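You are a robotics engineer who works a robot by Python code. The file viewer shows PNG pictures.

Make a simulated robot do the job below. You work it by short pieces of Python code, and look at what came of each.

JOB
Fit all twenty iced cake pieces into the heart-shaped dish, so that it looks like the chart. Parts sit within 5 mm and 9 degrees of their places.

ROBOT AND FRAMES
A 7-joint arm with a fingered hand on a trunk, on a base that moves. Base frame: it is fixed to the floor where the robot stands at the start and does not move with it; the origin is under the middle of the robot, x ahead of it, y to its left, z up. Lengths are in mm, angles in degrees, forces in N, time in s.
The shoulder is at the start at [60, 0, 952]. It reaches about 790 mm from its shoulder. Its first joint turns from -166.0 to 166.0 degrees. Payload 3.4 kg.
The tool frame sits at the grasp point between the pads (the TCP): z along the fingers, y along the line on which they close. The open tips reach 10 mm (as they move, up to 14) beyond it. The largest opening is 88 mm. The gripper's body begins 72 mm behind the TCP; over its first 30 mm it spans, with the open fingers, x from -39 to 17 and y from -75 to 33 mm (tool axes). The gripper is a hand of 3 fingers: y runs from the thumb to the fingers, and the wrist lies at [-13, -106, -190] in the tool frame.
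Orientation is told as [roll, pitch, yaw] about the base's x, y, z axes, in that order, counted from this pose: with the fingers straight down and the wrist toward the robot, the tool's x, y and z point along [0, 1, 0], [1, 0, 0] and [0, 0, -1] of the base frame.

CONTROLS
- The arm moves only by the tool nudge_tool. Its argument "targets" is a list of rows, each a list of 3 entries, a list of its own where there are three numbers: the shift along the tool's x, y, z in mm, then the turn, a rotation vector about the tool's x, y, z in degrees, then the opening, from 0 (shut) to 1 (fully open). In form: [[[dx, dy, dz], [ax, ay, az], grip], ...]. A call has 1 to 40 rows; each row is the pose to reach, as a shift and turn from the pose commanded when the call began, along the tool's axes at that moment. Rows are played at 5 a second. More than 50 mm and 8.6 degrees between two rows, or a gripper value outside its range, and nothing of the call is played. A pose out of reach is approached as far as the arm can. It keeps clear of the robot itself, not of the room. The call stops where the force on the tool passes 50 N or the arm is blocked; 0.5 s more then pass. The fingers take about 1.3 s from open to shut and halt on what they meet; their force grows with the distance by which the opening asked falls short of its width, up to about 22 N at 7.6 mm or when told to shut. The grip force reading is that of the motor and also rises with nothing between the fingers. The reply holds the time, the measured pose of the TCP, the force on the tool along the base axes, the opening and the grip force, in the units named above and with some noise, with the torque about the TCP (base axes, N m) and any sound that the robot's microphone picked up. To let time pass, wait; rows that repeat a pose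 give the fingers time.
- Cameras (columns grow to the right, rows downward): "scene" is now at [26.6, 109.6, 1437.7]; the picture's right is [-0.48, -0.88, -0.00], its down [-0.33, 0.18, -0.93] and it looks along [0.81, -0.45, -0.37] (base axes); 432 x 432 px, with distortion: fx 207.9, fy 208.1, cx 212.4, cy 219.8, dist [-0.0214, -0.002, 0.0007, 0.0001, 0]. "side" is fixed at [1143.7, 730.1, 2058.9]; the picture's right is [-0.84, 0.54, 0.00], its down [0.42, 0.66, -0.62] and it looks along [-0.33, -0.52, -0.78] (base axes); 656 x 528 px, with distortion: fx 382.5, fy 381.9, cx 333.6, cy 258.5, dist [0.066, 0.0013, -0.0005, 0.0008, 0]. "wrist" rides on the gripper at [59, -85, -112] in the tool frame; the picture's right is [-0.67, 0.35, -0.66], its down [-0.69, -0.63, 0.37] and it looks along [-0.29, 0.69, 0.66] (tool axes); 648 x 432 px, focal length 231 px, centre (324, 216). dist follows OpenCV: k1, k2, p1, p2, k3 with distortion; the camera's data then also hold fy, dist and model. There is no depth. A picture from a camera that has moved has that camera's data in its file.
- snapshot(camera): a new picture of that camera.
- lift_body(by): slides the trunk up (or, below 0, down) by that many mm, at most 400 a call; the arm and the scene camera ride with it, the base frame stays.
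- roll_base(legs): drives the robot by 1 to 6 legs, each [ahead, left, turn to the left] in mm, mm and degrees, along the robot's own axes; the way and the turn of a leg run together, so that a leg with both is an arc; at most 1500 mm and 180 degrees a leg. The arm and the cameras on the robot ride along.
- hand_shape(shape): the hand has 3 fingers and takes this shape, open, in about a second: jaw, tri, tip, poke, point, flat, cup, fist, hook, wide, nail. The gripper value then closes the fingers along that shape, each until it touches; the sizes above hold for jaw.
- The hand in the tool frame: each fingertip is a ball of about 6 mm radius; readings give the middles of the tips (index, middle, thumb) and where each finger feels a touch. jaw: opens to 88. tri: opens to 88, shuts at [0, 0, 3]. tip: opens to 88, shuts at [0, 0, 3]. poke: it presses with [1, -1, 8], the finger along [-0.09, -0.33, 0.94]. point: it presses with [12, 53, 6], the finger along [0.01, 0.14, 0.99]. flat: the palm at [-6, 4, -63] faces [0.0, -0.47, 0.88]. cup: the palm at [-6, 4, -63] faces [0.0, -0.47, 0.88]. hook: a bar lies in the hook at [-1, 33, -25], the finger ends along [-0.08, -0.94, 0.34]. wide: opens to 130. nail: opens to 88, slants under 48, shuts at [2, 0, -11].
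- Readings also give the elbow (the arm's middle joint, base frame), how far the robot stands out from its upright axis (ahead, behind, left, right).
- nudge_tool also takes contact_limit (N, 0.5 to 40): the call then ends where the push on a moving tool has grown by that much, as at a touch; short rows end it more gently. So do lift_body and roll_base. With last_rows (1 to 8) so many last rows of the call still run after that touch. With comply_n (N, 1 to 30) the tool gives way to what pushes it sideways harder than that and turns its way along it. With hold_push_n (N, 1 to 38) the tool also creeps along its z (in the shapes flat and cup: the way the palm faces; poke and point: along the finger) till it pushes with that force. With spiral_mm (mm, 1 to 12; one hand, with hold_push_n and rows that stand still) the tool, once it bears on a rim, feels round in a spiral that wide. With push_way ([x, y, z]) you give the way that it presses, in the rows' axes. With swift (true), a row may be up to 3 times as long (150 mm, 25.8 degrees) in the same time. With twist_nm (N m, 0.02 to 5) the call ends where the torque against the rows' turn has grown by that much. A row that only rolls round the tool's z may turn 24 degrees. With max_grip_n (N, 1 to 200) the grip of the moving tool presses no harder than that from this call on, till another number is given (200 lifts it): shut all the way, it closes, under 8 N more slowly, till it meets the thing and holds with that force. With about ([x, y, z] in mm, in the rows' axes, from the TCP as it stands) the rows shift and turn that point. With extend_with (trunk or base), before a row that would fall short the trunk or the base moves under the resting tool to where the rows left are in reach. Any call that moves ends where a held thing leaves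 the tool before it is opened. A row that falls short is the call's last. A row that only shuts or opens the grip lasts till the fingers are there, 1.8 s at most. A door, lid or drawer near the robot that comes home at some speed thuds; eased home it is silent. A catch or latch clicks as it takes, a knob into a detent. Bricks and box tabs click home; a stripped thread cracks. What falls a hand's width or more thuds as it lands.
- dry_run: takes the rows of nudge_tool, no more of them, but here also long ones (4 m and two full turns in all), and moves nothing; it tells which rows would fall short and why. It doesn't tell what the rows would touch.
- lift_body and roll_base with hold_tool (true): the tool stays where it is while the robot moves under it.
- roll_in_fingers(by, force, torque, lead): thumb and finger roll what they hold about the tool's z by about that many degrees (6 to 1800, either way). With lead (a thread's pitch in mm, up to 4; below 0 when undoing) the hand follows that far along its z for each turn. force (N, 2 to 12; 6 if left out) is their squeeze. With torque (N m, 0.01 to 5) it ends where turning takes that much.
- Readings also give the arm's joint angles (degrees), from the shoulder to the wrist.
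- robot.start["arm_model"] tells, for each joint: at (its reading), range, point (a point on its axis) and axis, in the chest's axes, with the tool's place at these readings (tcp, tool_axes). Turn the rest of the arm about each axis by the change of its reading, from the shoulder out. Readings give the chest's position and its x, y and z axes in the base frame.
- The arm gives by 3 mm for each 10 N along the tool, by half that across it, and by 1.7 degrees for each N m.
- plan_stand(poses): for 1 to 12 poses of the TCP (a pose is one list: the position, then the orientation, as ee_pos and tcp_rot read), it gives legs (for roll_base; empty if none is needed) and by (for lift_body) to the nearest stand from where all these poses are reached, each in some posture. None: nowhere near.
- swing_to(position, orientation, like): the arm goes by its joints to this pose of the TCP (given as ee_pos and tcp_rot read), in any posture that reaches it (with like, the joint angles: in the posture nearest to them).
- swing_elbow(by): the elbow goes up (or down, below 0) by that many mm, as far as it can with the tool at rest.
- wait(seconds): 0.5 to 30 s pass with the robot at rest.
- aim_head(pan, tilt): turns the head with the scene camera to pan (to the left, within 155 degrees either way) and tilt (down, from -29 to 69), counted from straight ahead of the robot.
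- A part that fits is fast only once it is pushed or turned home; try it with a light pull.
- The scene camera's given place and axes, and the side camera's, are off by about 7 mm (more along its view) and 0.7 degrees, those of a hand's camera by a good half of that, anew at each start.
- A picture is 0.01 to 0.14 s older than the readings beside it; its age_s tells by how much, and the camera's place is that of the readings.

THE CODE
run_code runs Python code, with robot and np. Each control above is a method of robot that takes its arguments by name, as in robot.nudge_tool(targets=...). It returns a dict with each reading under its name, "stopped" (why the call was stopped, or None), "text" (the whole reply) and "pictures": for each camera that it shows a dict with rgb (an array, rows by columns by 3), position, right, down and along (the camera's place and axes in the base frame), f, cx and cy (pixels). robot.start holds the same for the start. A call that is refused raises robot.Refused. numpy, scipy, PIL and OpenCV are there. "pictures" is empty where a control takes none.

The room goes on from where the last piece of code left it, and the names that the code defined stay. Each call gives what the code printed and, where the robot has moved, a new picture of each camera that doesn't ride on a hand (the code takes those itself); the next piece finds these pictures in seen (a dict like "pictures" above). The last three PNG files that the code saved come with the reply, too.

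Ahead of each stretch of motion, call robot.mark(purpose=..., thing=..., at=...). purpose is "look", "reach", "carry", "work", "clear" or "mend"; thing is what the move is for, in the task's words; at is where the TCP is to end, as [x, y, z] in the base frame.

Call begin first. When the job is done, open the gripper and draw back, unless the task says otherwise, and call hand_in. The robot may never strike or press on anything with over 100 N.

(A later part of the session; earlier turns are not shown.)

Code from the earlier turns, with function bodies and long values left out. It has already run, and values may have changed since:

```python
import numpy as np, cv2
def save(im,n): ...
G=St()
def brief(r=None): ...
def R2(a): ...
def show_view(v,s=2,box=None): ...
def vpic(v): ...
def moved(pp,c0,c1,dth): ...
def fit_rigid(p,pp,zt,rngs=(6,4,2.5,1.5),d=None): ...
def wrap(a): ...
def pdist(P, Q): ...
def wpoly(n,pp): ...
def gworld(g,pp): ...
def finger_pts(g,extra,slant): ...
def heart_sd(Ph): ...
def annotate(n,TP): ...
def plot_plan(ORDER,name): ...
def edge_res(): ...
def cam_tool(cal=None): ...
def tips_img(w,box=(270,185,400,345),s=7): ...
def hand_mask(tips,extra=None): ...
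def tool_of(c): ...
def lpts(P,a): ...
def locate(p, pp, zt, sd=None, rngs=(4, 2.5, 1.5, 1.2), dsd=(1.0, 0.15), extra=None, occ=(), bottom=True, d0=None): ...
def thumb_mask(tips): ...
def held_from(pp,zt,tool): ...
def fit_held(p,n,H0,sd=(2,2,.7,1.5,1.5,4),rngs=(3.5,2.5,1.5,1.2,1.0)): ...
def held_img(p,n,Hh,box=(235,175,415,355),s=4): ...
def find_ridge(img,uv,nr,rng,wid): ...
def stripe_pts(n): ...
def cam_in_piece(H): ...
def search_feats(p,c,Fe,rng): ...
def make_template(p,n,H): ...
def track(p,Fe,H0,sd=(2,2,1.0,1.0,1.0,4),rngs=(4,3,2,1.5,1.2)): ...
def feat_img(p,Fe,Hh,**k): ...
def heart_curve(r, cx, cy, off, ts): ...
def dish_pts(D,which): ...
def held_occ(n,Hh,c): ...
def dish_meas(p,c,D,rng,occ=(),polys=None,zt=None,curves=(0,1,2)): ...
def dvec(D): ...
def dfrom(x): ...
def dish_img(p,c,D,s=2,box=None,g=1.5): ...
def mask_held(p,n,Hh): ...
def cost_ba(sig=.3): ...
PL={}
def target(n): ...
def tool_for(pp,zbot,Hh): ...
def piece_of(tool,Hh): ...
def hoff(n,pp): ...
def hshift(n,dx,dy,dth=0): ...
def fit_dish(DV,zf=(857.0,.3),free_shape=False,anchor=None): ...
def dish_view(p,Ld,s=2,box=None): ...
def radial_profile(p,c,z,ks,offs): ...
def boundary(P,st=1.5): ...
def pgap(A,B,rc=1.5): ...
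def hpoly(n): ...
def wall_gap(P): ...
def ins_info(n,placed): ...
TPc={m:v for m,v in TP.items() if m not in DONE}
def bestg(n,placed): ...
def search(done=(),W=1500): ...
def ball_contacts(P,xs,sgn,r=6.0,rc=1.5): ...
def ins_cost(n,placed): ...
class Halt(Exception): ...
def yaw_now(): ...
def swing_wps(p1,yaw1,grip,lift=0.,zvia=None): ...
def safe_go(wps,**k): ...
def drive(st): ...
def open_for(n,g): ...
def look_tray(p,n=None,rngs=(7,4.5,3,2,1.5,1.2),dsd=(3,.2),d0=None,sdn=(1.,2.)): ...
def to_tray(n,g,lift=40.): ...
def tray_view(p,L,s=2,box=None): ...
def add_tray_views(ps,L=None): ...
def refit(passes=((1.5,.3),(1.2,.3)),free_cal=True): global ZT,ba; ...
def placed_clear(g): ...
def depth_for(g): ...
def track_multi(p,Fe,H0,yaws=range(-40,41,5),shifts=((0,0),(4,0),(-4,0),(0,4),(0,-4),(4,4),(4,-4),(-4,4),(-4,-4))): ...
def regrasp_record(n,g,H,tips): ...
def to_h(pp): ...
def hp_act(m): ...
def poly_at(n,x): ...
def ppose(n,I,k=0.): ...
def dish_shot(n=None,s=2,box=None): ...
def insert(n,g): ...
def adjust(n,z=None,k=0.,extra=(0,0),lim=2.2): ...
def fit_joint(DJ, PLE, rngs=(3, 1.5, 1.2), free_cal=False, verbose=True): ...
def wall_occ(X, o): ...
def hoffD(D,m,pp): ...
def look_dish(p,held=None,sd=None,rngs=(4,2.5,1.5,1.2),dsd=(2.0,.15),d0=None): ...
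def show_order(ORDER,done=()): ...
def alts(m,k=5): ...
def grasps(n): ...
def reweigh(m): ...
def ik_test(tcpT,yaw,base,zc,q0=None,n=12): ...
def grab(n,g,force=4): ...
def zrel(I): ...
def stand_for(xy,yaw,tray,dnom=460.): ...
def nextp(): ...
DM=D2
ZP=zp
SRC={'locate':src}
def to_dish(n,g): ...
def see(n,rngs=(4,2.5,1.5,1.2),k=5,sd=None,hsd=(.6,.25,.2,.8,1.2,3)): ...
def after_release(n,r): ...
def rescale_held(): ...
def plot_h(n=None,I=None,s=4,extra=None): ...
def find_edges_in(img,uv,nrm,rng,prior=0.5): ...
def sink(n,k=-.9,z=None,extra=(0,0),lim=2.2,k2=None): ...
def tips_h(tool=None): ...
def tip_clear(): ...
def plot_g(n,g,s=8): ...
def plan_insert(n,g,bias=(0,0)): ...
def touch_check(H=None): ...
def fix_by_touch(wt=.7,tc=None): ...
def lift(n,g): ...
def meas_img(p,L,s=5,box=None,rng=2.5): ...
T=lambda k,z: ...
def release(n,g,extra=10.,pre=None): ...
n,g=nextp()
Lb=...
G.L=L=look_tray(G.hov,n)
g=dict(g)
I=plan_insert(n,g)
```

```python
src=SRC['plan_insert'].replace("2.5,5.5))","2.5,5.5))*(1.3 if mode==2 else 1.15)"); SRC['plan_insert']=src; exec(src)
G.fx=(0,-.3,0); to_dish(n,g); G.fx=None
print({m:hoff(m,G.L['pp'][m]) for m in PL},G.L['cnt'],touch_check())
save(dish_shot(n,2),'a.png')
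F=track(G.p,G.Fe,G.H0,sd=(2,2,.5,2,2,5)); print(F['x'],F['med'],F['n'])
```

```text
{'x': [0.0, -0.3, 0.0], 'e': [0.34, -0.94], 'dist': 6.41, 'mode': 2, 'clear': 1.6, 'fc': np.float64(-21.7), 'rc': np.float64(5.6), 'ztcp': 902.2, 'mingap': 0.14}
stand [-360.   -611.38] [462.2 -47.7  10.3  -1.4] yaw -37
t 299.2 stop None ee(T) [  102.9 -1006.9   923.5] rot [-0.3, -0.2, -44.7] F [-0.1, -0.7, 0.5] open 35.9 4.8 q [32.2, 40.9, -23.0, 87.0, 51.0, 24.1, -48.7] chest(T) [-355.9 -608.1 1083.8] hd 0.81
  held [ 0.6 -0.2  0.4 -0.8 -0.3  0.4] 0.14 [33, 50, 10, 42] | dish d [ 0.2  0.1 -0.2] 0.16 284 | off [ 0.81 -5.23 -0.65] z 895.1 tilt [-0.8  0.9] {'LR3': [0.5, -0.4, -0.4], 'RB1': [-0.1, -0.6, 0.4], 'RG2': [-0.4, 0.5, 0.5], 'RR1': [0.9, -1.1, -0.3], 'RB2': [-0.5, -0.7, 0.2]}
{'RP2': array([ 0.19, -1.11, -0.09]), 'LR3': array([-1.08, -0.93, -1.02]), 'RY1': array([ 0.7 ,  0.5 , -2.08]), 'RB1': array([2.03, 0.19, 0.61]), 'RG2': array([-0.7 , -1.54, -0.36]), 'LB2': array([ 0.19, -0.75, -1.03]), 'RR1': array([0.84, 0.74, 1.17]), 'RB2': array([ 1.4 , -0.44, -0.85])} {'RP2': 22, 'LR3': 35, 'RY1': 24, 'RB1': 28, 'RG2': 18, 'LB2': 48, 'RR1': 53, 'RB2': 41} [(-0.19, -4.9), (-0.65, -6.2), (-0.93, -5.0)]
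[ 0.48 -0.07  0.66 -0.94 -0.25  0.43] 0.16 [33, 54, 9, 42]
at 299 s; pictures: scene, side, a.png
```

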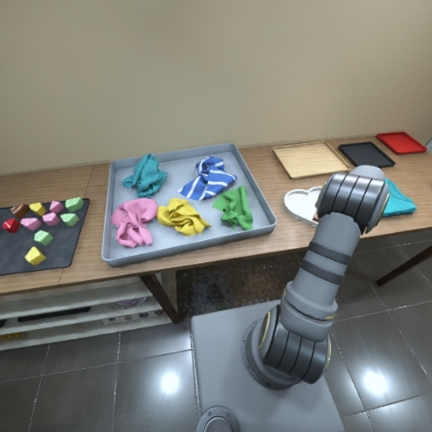

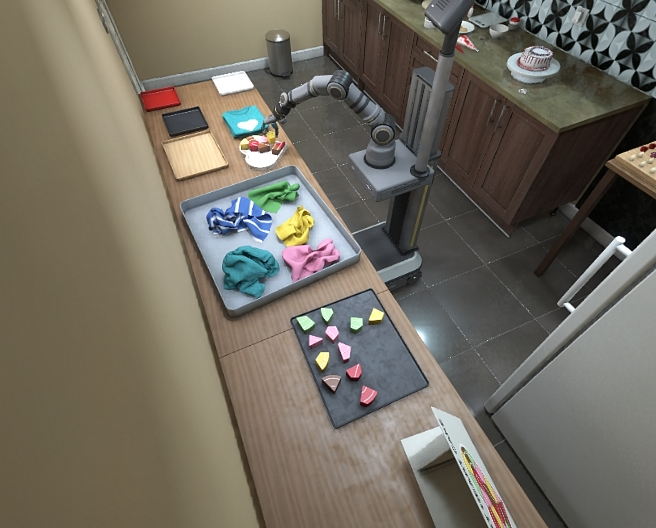

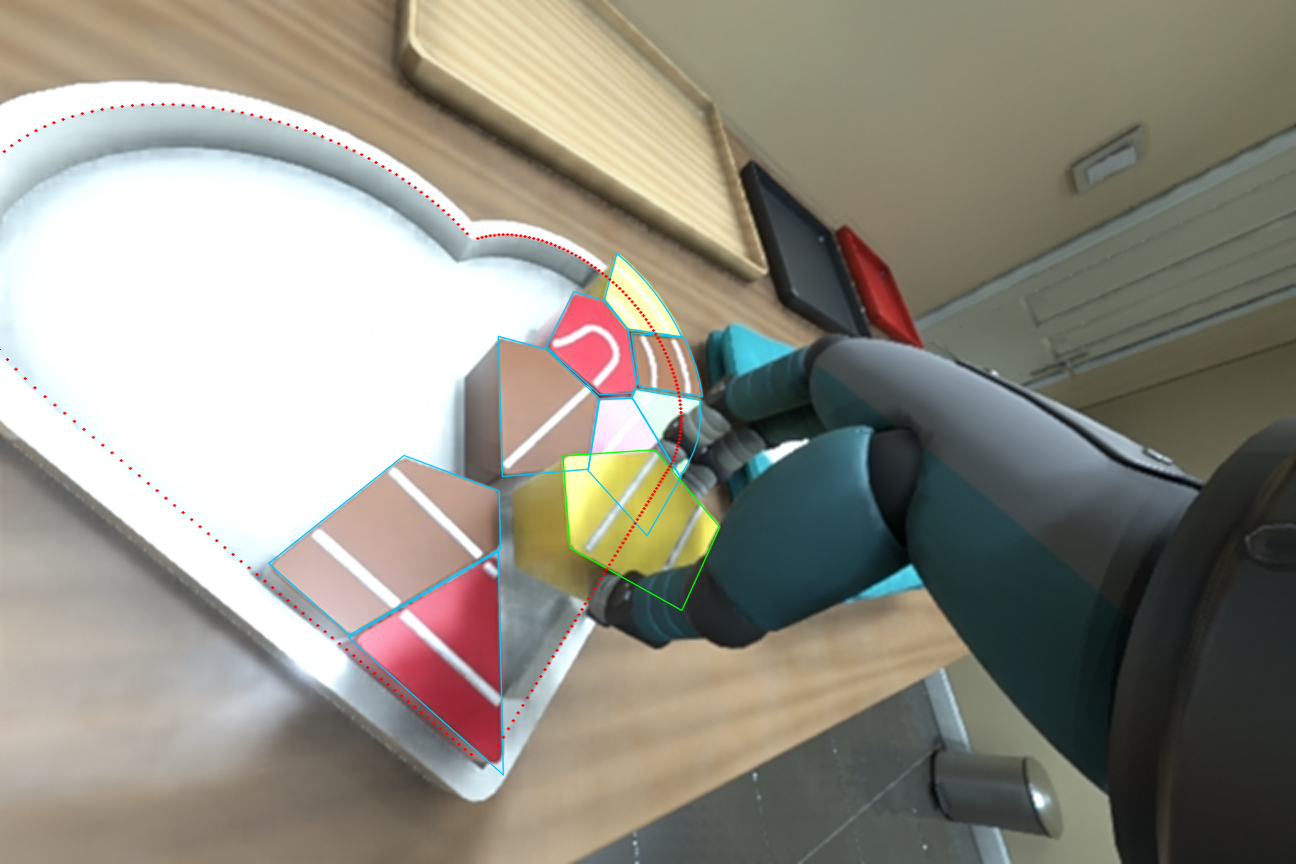

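```python
G.H0=G.H=F['H']; PL.update(G.L['pp'])
G.fx=None; I=plan_insert(n,g); print(I); G.I=I; I['ztcp']=900.6
save(plot_h(n,I),'b.png')
insert(n,g); brief(); tip_clear(); save(dish_shot(n,4,(170,150,400,400)),'a.png')
```

```text
{'x': array([ 0.02, -0.29, -0.11]), 'e': array([ 0.34, -0.94]), 'dist': 6.598436902487607, 'mode': 2, 'clear': 1.6, 'fc': np.float64(-21.5), 'rc': np.float64(5.4), 'ztcp': 902.2, 'mingap': 0.28}
  stop: None [0.2, 0.0, -0.3] zr 872.1
  held [-0.   0.   0.   0.1 -0.2  0.1] 0.13 [23, 53, 7, 42] | dish d [-0.3  0.8  0.1] 0.13 289 | off [-0.34 -1.12 -0.32] z 876.6 tilt [0.6 0.1] {'RR1': [0.3, -0.5, 0.2]}
t 301.1 stop None ee(T) [  107.9 -1006.7   904.5] rot [-0.7, 1.3, -44.3] F [0.2, 0.0, -0.3] open 35.9 4.0 q [32.2, 44.1, -22.7, 84.8, 50.5, 24.4, -47.9] chest(T) [-355.8 -608.  1083.8] hd 0.81
index [42.9 85.7] z 901.7 {'RP2': -8.5, 'RB2': 0.3} wall 30.3
middle [54.6 76.5] z 902.1 {'RP2': -10.3} wall 15.4
thumb [16.3 44.1] z 903.2 {} wall 19.7
at 301 s; pictures: scene, side, b.png, a.png
```

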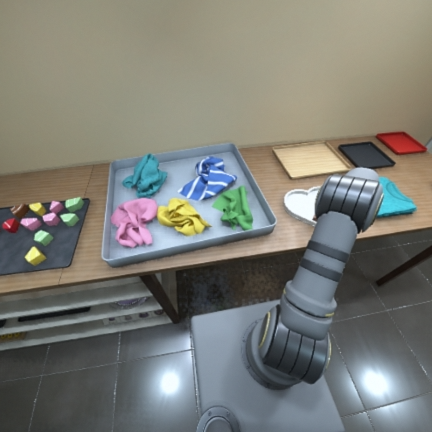

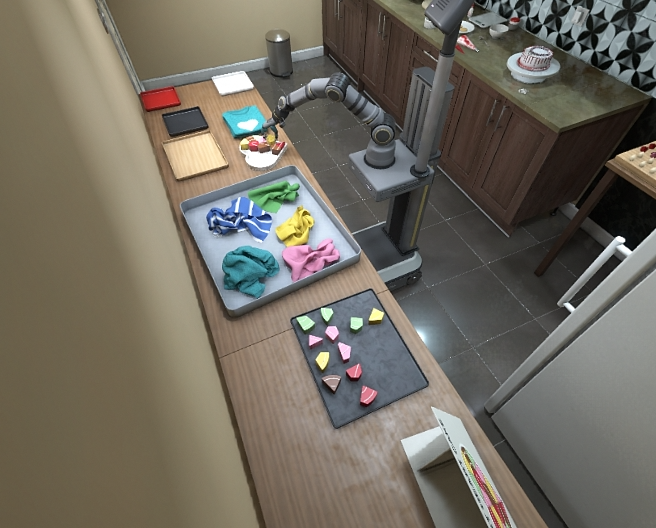

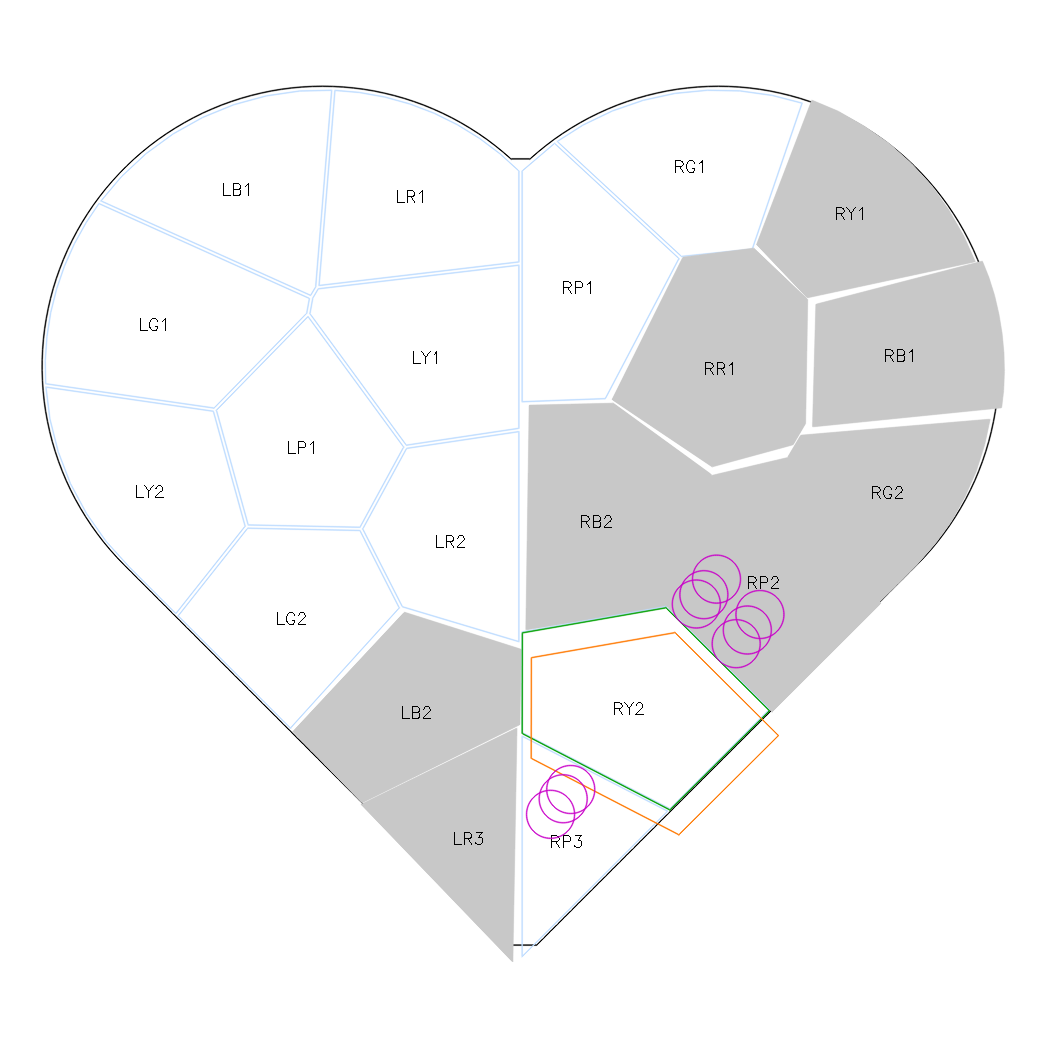

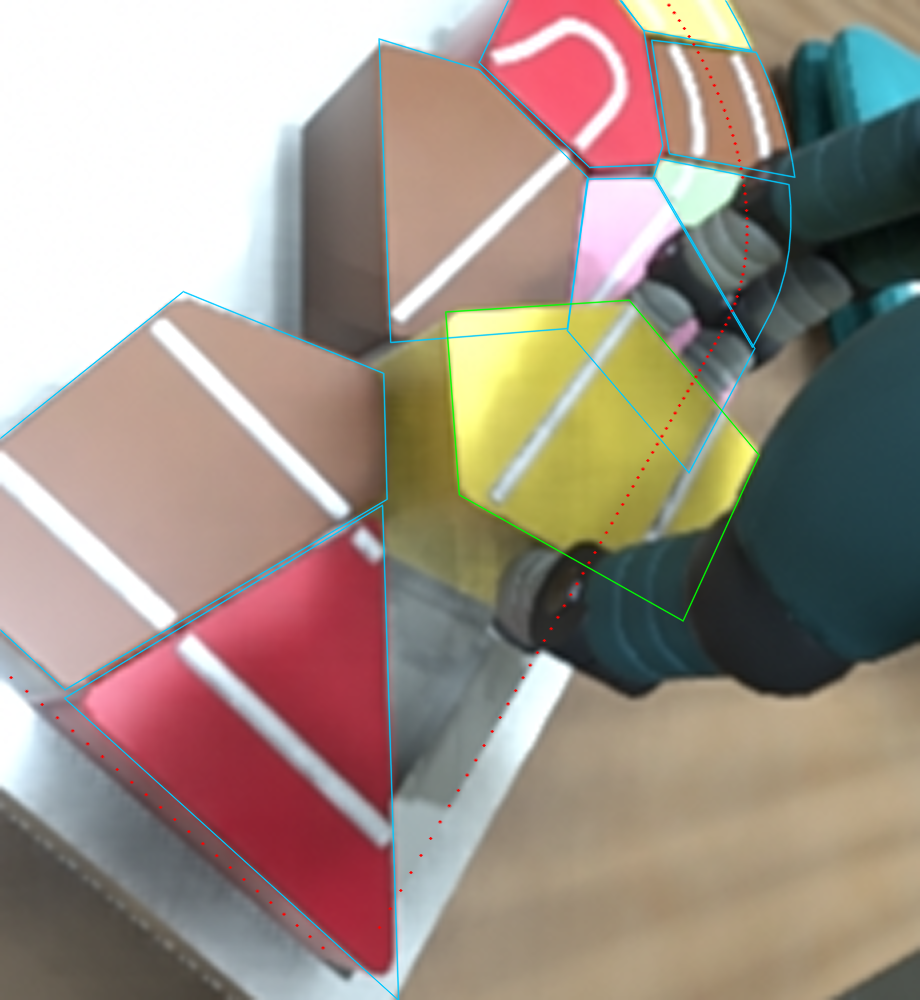

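```python
sink(n,-.6,871.8); brief(); tip_clear(); print(G.last['touch'])
save(dish_shot(n,4,(170,150,400,400)),'a.png')
```

```text
stop: None [-0.5, -0.6, -0.7] zr 871.8
  held [ 0.1  0.   0.   0.2 -0.3  0.3] 0.12 [19, 54, 6, 42] | dish d [-0.3  1.1  0.1] 0.14 292 | off [0.15 0.19 0.01] z 872.4 tilt [0.2 0.3] {'RP2': [0.3, -0.5, -0.0]}
t 302.4 stop None ee(T) [  107.2 -1005.6   900.2] rot [-0.4, 1.0, -43.8] F [-0.5, -0.6, -0.7] open 35.9 3.6 q [33.4, 44.4, -21.1, 84.8, 51.6, 23.6, -49.8] chest(T) [-355.8 -608.  1083.8] hd 0.81
index [43.2 87.1] z 897.8 {'RP2': -9.7, 'RB2': 0.1} wall 31.0
middle [55.1 77.9] z 898.2 {'RP2': -11.6} wall 16.2
thumb [17.  45.1] z 898.9 {} wall 19.9
[[6.0, 20.9, 3.3], [-9.4, 18.8, 3.5], [0.4, -22.3, 3.0]]
at 302 s; pictures: scene, side, a.png
```

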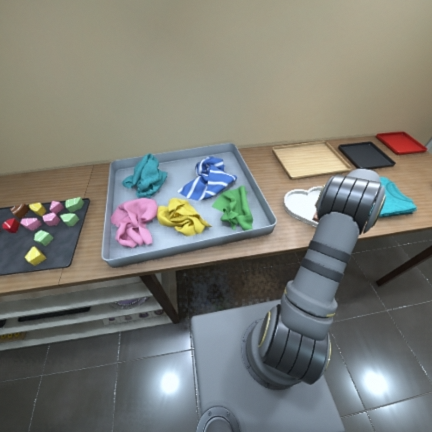

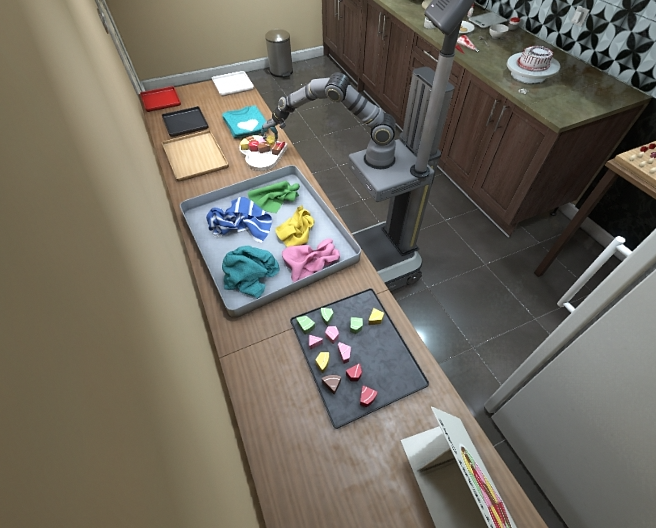

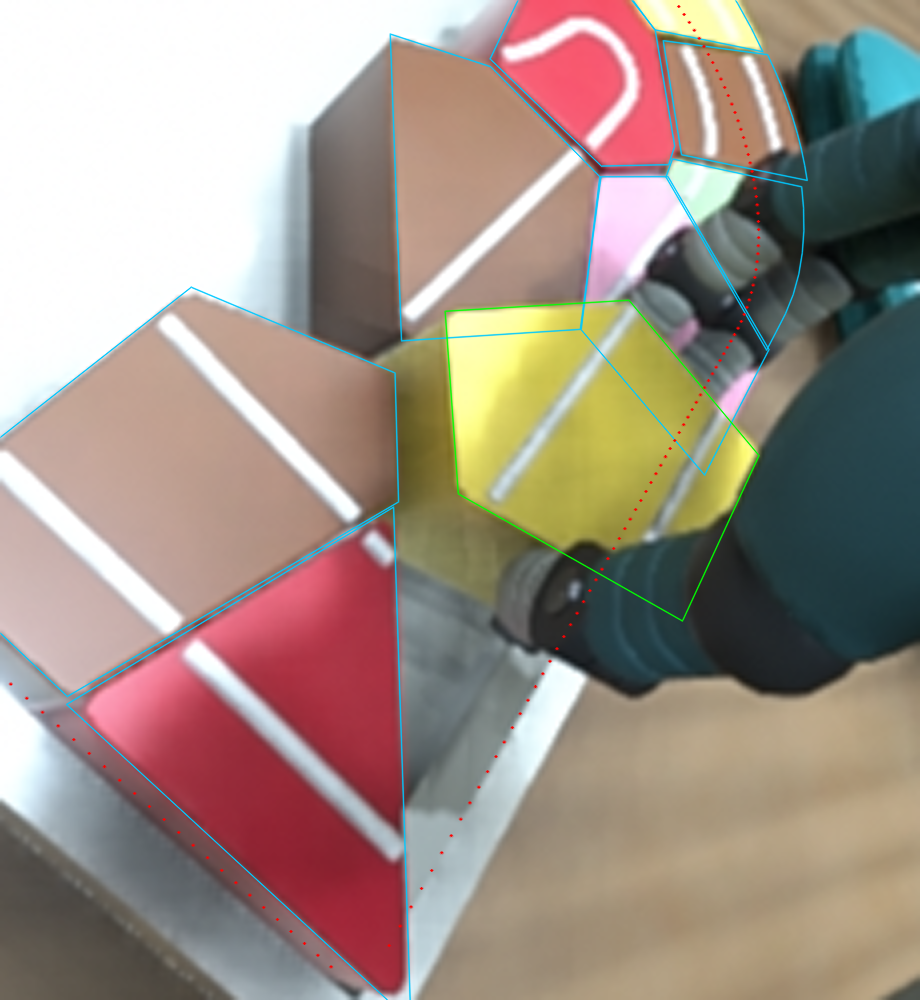

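```python
release(n,g,extra=9.); brief()
print({m:hoff(m,PL[m]) for m in PL})
save(dish_shot(None,4,(170,150,400,400)),'a.png')
```

```text
released RY2 touch None track [ 1.01 -0.67  0.23] off [ 0.92 -0.88  0.21] z 857.9 tilt [0.2 0.3] 0.13 [15, 66, 2, 44]
t 303.4 stop None ee(T) [  107.3 -1005.6   900.4] rot [-0.3, 0.8, -43.8] F [-0.6, 0.2, -0.5] open 47.3 0.1 q [33.5, 44.4, -21.1, 84.8, 51.6, 23.6, -49.8] chest(T) [-355.9 -608.1 1083.8] hd 0.81
{'RP2': array([ 0.43, -1.1 , -0.34]), 'LR3': array([-0.94, -1.01, -0.78]), 'RY1': array([ 0.98,  0.61, -2.14]), 'RB1': array([ 2.4 , -0.07,  0.65]), 'RG2': array([-0.67, -1.62, -0.33]), 'LB2': array([ 0.15, -0.75, -1.11]), 'RR1': array([1.27, 1.21, 1.33]), 'RB2': array([ 1.61, -0.05, -0.94]), 'RY2': array([ 0.92, -0.88,  0.21])}
at 303 s; pictures: scene, side, a.png
```

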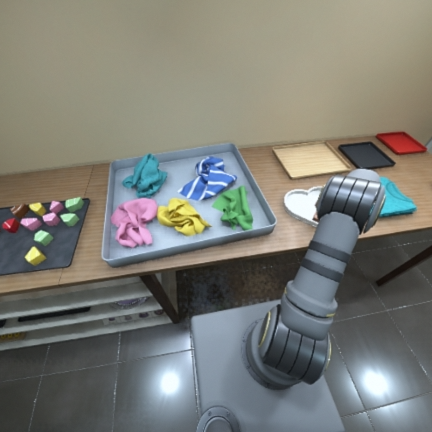

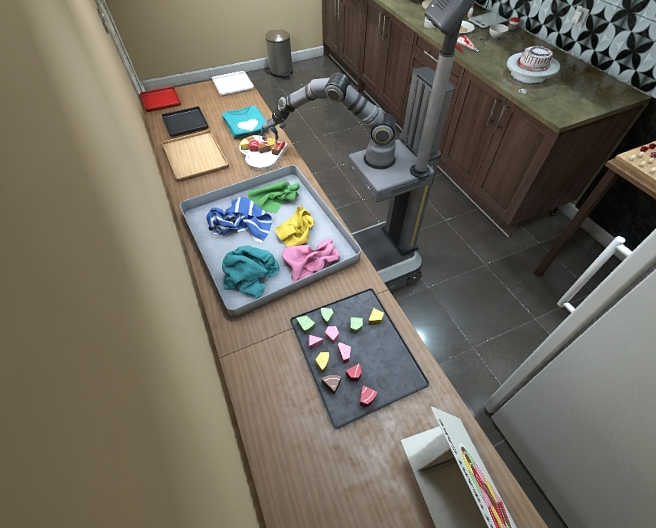

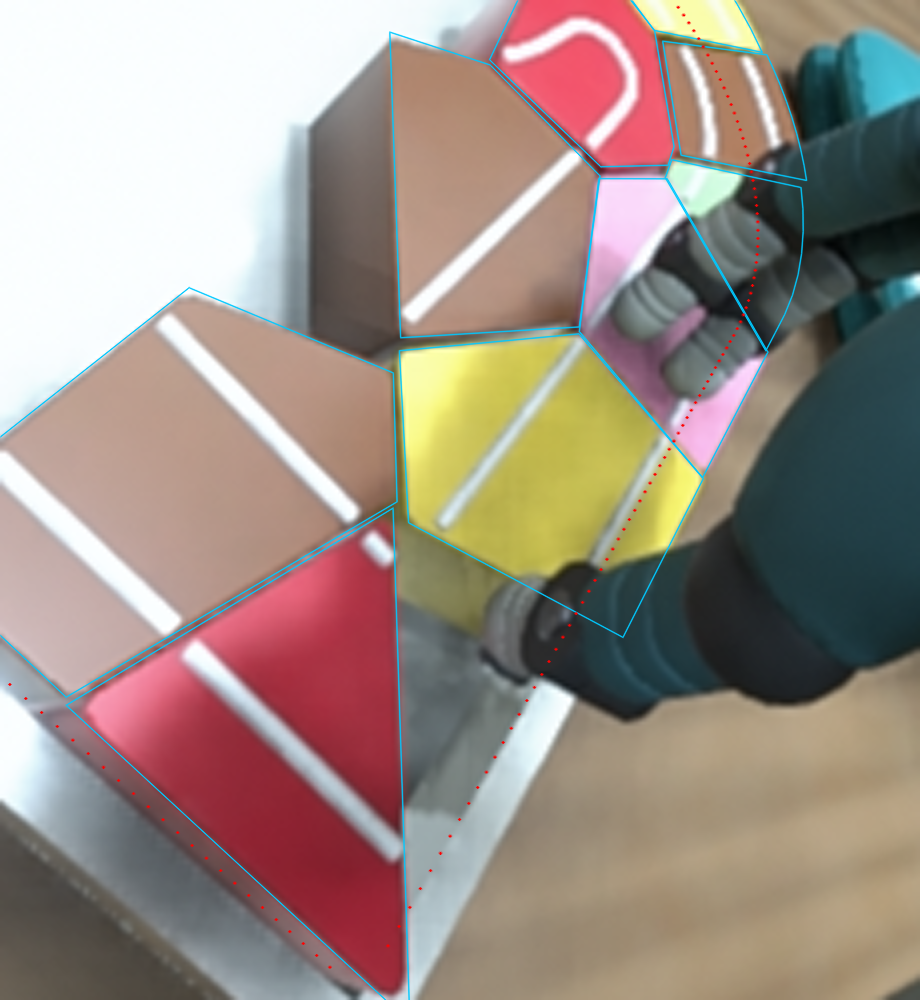

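```python
def back_look():
    try:
        G.dm=None; Lb=look_dish(G.back,rngs=(6,4,2.5,1.5,1.2),dsd=(2.5,.15)); print(Lb['cnt'],Lb['nex'],{m:hoff(m,Lb['pp'][m]).round(1).tolist() for m in PL}); return Lb
    except Exception as e: print(e)
DJ2=[dict(p=G.p,d=G.L['d'].copy(),ep={m:m for m in PL},sxy=2.5)]
n,g=nextp(); L=to_tray(n,g)
save(tray_view(G.hov,L),'a.png'); save(plot_g(n,g,5),'b.png'); alts(n); Lb=back_look()
```

```text
stand [-324.     16.94] [462.5  22.6 -34.6  -0.4]
t 313.3 stop None ee(T) [269.9 184.8 913.8] rot [0.0, -0.3, -19.5] F [0.2, 0.8, -0.1] open 44.1 0.0 q [-53.0, 47.3, -42.1, 88.1, 15.2, 23.2, 29.0] chest(T) [-321.4   17.9 1083.5] hd -0.34
d [ 0.41 -0.49  1.05  0.07  0.22 -0.01] med 0.17 piece [-0.43 -0.51 -0.56] [0.18 0.22 0.39] 55 0.22461778120626896
    RP1 q 16 ph 174.0 w 34 (5, 5, 21) 0.22 13 off 5.0 yaw -12 85 yc 4.9
    RP1 q 20 ph 339.0 w 35 (-6, -6, -20) 0.83 17 off -2.0 yaw 153 -110 yc 114.2
    RP1 q 29 ph 18.0 w 38 (28, -45, 17) 0.77 25 off 0.0 yaw -168 -71 yc 336.8
    RP1 q 32 ph 258.0 w 52 (15, 14, 32) 0.0 23 off 7.0 yaw 72 169 yc 80.9
    RP1 q 32 ph 198.0 w 38 (-18, -17, -29) 1.0 24 off -5.0 yaw 12 109 yc 6.2
{'RP2': 0, 'LR3': 0, 'RY1': 43, 'RB1': 2, 'RG2': 0, 'LB2': 0, 'RR1': 13, 'RB2': 0, 'RY2': 0} 108 {'RP2': [0.4, -1.1, -0.3], 'LR3': [-0.9, -1.0, -0.8], 'RY1': [1.0, 0.5, -2.1], 'RB1': [2.4, -0.0, 0.7], 'RG2': [-0.7, -1.6, -0.3], 'LB2': [0.2, -0.8, -1.1], 'RR1': [1.2, 1.1, 1.3], 'RB2': [1.6, -0.0, -0.9], 'RY2': [0.9, -0.9, 0.2]}
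at 313 s; pictures: scene, side, a.png, b.png
```

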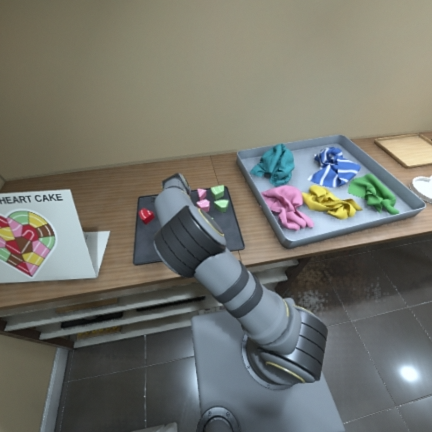

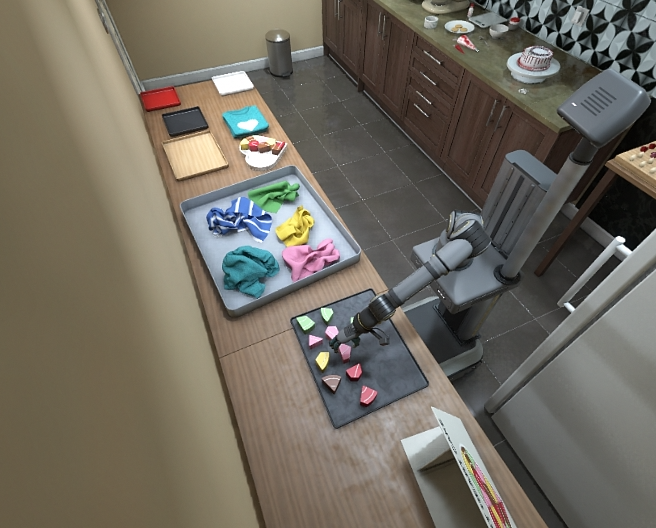

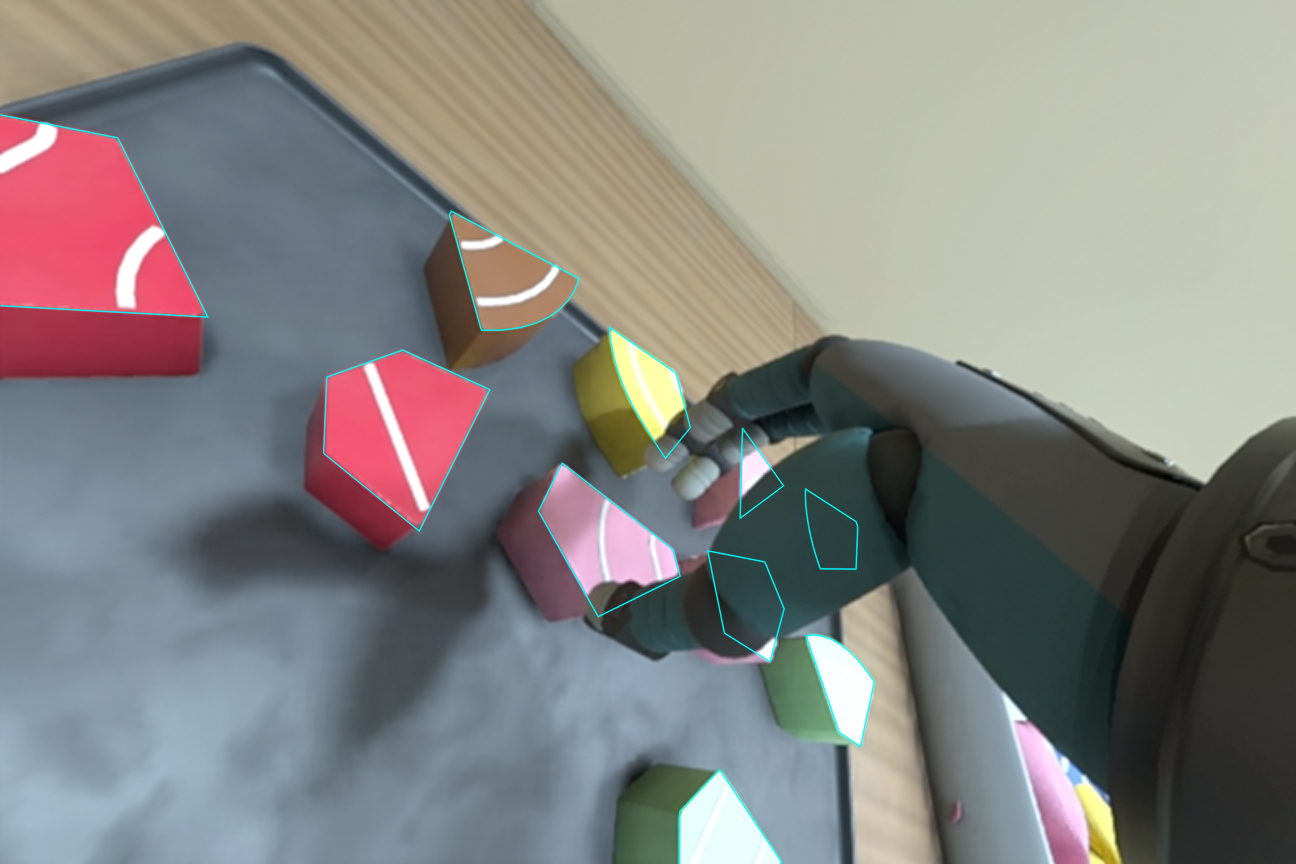

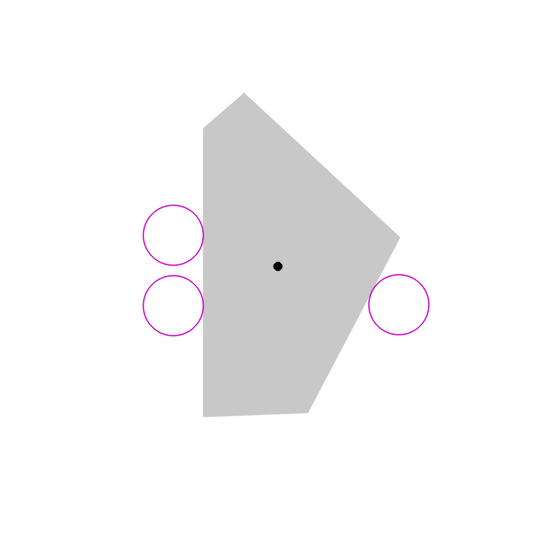

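```python
add_tray_views([G.hov]); refit(free_cal=False); G.L=L=look_tray(G.hov,n)
print('d',L['d'],'med',round(L['med'],2),'piece',L['pp'][n]-TPc[n],L['res'][n])
def zrel(I):
    t,R=tool_for(ppose(G.n,I),ZP+.5,G.H); T=np.array(G.last['fingertips'])@R.T+t; up_=0.
    ey=R[:2,1]; Rh=R2(DM['pose'][2])
    for k in range(3):
        Q=np.array([T[k,:2]+ey*s*(1 if k<2 else -1) for s in (0,4,8)]); Ph=(Q-DM['pose'][:2])@Rh; Ph=np.vstack([Ph,Ph+I['e']*I['dist']*.5])
        fc=min([pdist(hp_act(m),Ph)[0].min()-6. for m in PL]+[99]); rc=heart_sd(Ph).min()-6.5
        zmin=(897.3 if k<2 else 898.3) if (fc<.3 and not I.get('low')) else (882. if k<2 else 883.) if rc<.5 else 0
        up_=max(up_,zmin-T[k,2])
    return ZP+.5+up_
grab(n,g); lift(n,g)
G.fx=None; I=plan_insert(n,g); print(I,zrel(I)); save(plot_h(n,I),'b.png')
```

```text
refit [0.16, 0.13, 0.17, 0.17] [  60.09  -83.74 -105.6 ] [-0.16  0.06 -0.36] [139.7    0.43  31.22   0.16 886.81] [0. 0. 0.]
d [ 0.34 -0.36  0.92  0.09  0.21 -0.02] med 0.15 piece [-0.29 -0.3  -0.33] 0.14252756727322966
at grasp, error in tool axes [1.11 0.01 0.01] yaw -0.13
closed 28.7 of 34.3 4.0 touch [[4.3, 13.7, 4.3], [-11.1, 15.6, 2.8], [-1.8, -18.0, 1.4]] moved [-0.74 -1.72  0.1   0.1   0.01  0.11] 0.09 [32, 36, 10, 15] [30, 43, 14, 19]
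lifted 28.8 4.7 [-0.24 -0.34 -0.41  0.63  0.42 -1.43] 0.14 [33, 35, 12, 14] tilt [-0.54  0.59] top z in tool -2.5
touch [(0.67, -5.7), (-0.27, -5.6), (-1.17, -5.0)] shift 0.48
{'x': array([0., 0., 0.]), 'e': array([-0.5 ,  0.87]), 'dist': 3.25, 'mode': 2, 'clear': 3.8, 'fc': np.float64(-19.0), 'rc': np.float64(13.9), 'ztcp': 902.2, 'mingap': 0.72} 872.5084879044225
at 318 s; pictures: scene, side, a.png, b.png
```

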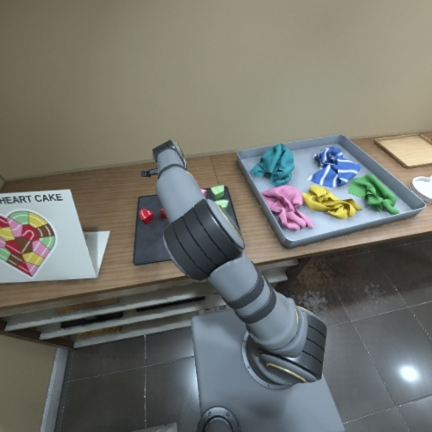

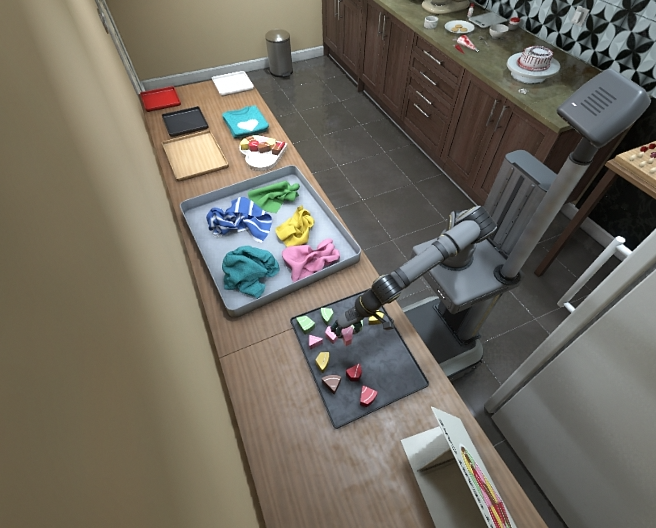

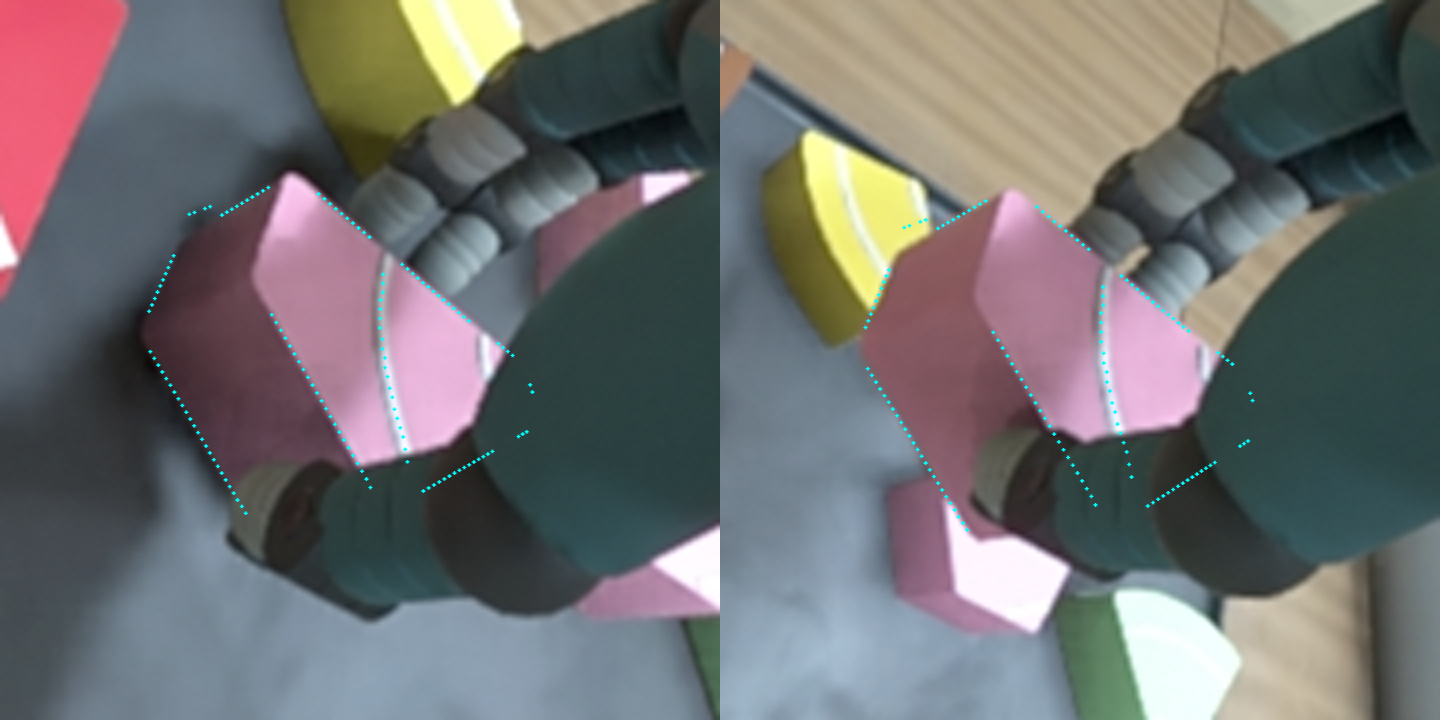

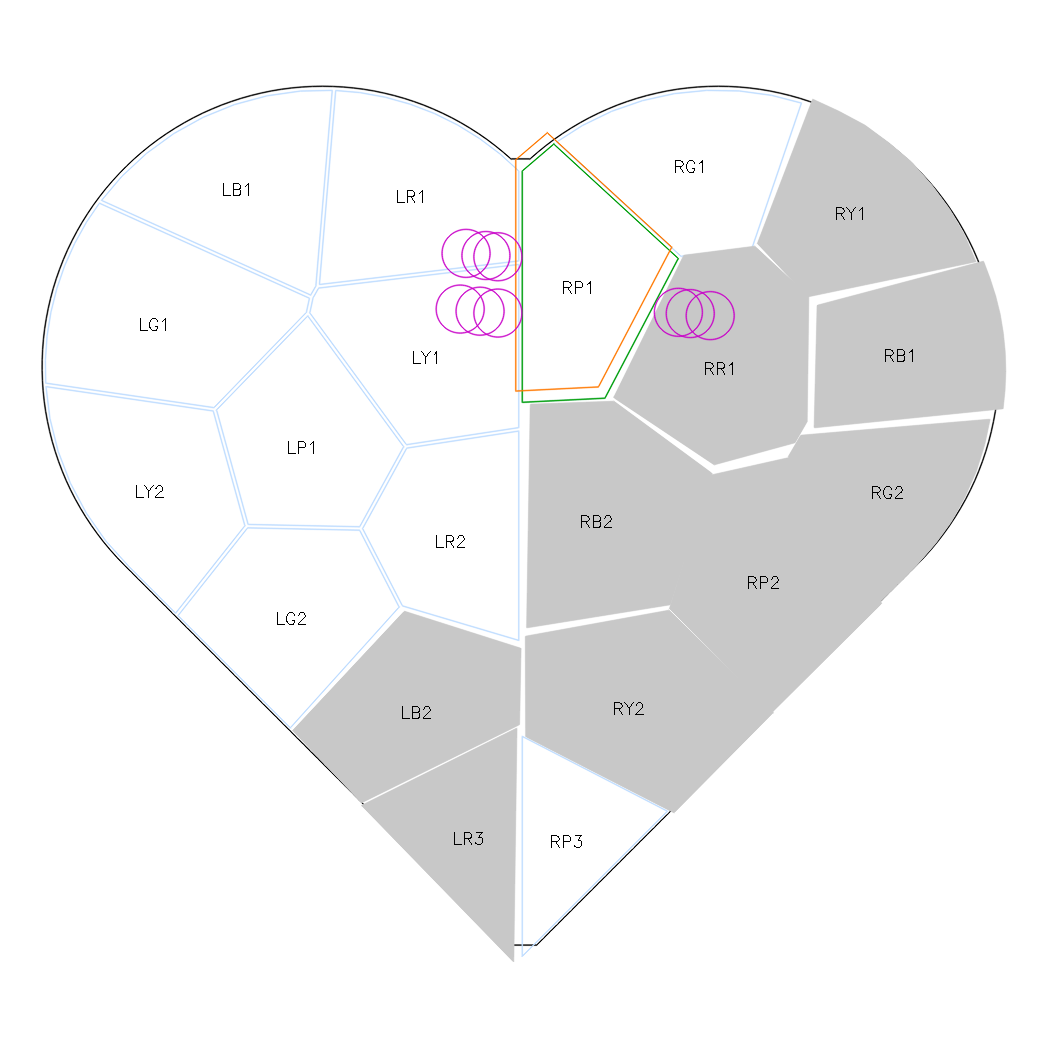

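```python
def retrack():
    F=track(G.p,G.Fe,G.H0,sd=(2,2,.5,2,2,5)); print('loose track',F['x'].round(1),F['med'],F['n'],touch_check(F['H'])); return F
def offs(P=None): return {m:hoff(m,pp).round(1).tolist() for m,pp in (P or PL).items()}
G.fx=(.4,-.4,0); to_dish(n,g); G.fx=None
print(offs(G.L['pp']),G.L['cnt'])
save(dish_shot(n,2),'a.png'); F=retrack()
if np.abs(F['x'][:2]).max()<1.2 and G.L['med']<.22:
    G.H0=G.H; insert(n,g); brief(); tip_clear(); save(dish_shot(n,4,(170,150,400,400)),'b.png')
```

```text
{'x': [0.4, -0.4, 0.0], 'e': [-0.5, 0.87], 'dist': 3.25, 'mode': 2, 'clear': 3.4, 'fc': np.float64(-19.5), 'rc': np.float64(14.1), 'ztcp': 902.2, 'mingap': 0.29}
stand [ -306.   -1151.17] [460.4   7.6  76.3   3.5] yaw 84
t 328.1 stop None ee(T) [ 210.7 -981.3  923.4] rot [-0.4, -0.5, 76.8] F [0.1, 0.1, 0.1] open 28.6 4.0 q [-1.8, 37.3, 6.0, 89.4, 43.0, 52.6, -104.0] chest(T) [ -300.7 -1147.   1083.9] hd 0.51
  held [ 0.1 -0.2  0.1  0.7  1.2  1.5] 0.14 [35, 35, 9, 14] | dish d [0.6 0.9 1.3] 0.2 288 | off [-1.43  1.63 -1.48] z 896.1 tilt [1.7 0.4] {'RP2': [0.9, -0.0, 0.0], 'RB1': [-0.3, 0.4, -1.0], 'RG2': [0.5, -0.1, -0.3], 'RR1': [-0.6, 0.1, 0.2], 'RB2': [0.6, 0.5, -0.0]}
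{'RP2': [0.4, -0.2, -0.3], 'LR3': [-0.8, -1.3, -0.7], 'RY1': [1.0, 0.8, -1.7], 'RB1': [2.1, -0.4, -0.4], 'RG2': [-0.6, -1.2, -0.6], 'LB2': [-0.3, -0.9, -0.7], 'RR1': [1.3, 0.6, 1.6], 'RB2': [1.1, 0.5, -1.0], 'RY2': [0.8, -0.8, 0.2]} {'RP2': 45, 'LR3': 44, 'RY1': 32, 'RB1': 29, 'RG2': 28, 'LB2': 34, 'RR1': 35, 'RB2': 36, 'RY2': 59}
loose track [ 0.1 -0.2  0.2  0.7  1.3  1.5] 0.14 [35, 35, 10, 14] [(0.27, -4.8), (0.5, -3.6), (-0.21, -3.9)]
  stop: None [-0.2, 0.3, -0.9] zr 872.7
  held [-0.1 -0.   0.   0.1 -0.4  0.2] 0.22 [10, 35, 11, 14] | dish d [0.4 0.6 1.8] 0.21 270 | off [ 0.12  0.76 -0.44] z 876.1 tilt [-0.3  0.3] {'RP2': [0.7, -0.1, 0.4], 'RB1': [-0.2, 1.0, -0.2], 'RG2': [0.6, -0.3, -0.9]}
t 329.7 stop None ee(T) [ 208.5 -985.1  903.8] rot [-1.9, -1.1, 78.2] F [-0.2, 0.3, -0.9] open 28.6 3.6 q [-0.3, 39.0, 7.5, 91.3, 44.6, 49.7, -109.4] chest(T) [ -300.8 -1147.   1083.9] hd 0.51
index [ -4.6 161.3] z 901.6 {} wall 36.8
middle [ -4.4 176.2] z 902.0 {} wall 22.1
thumb [ 36.3 161.6] z 901.9 {'RR1': -8.4} wall 51.2
at 330 s; pictures: scene, side, a.png, b.png
```

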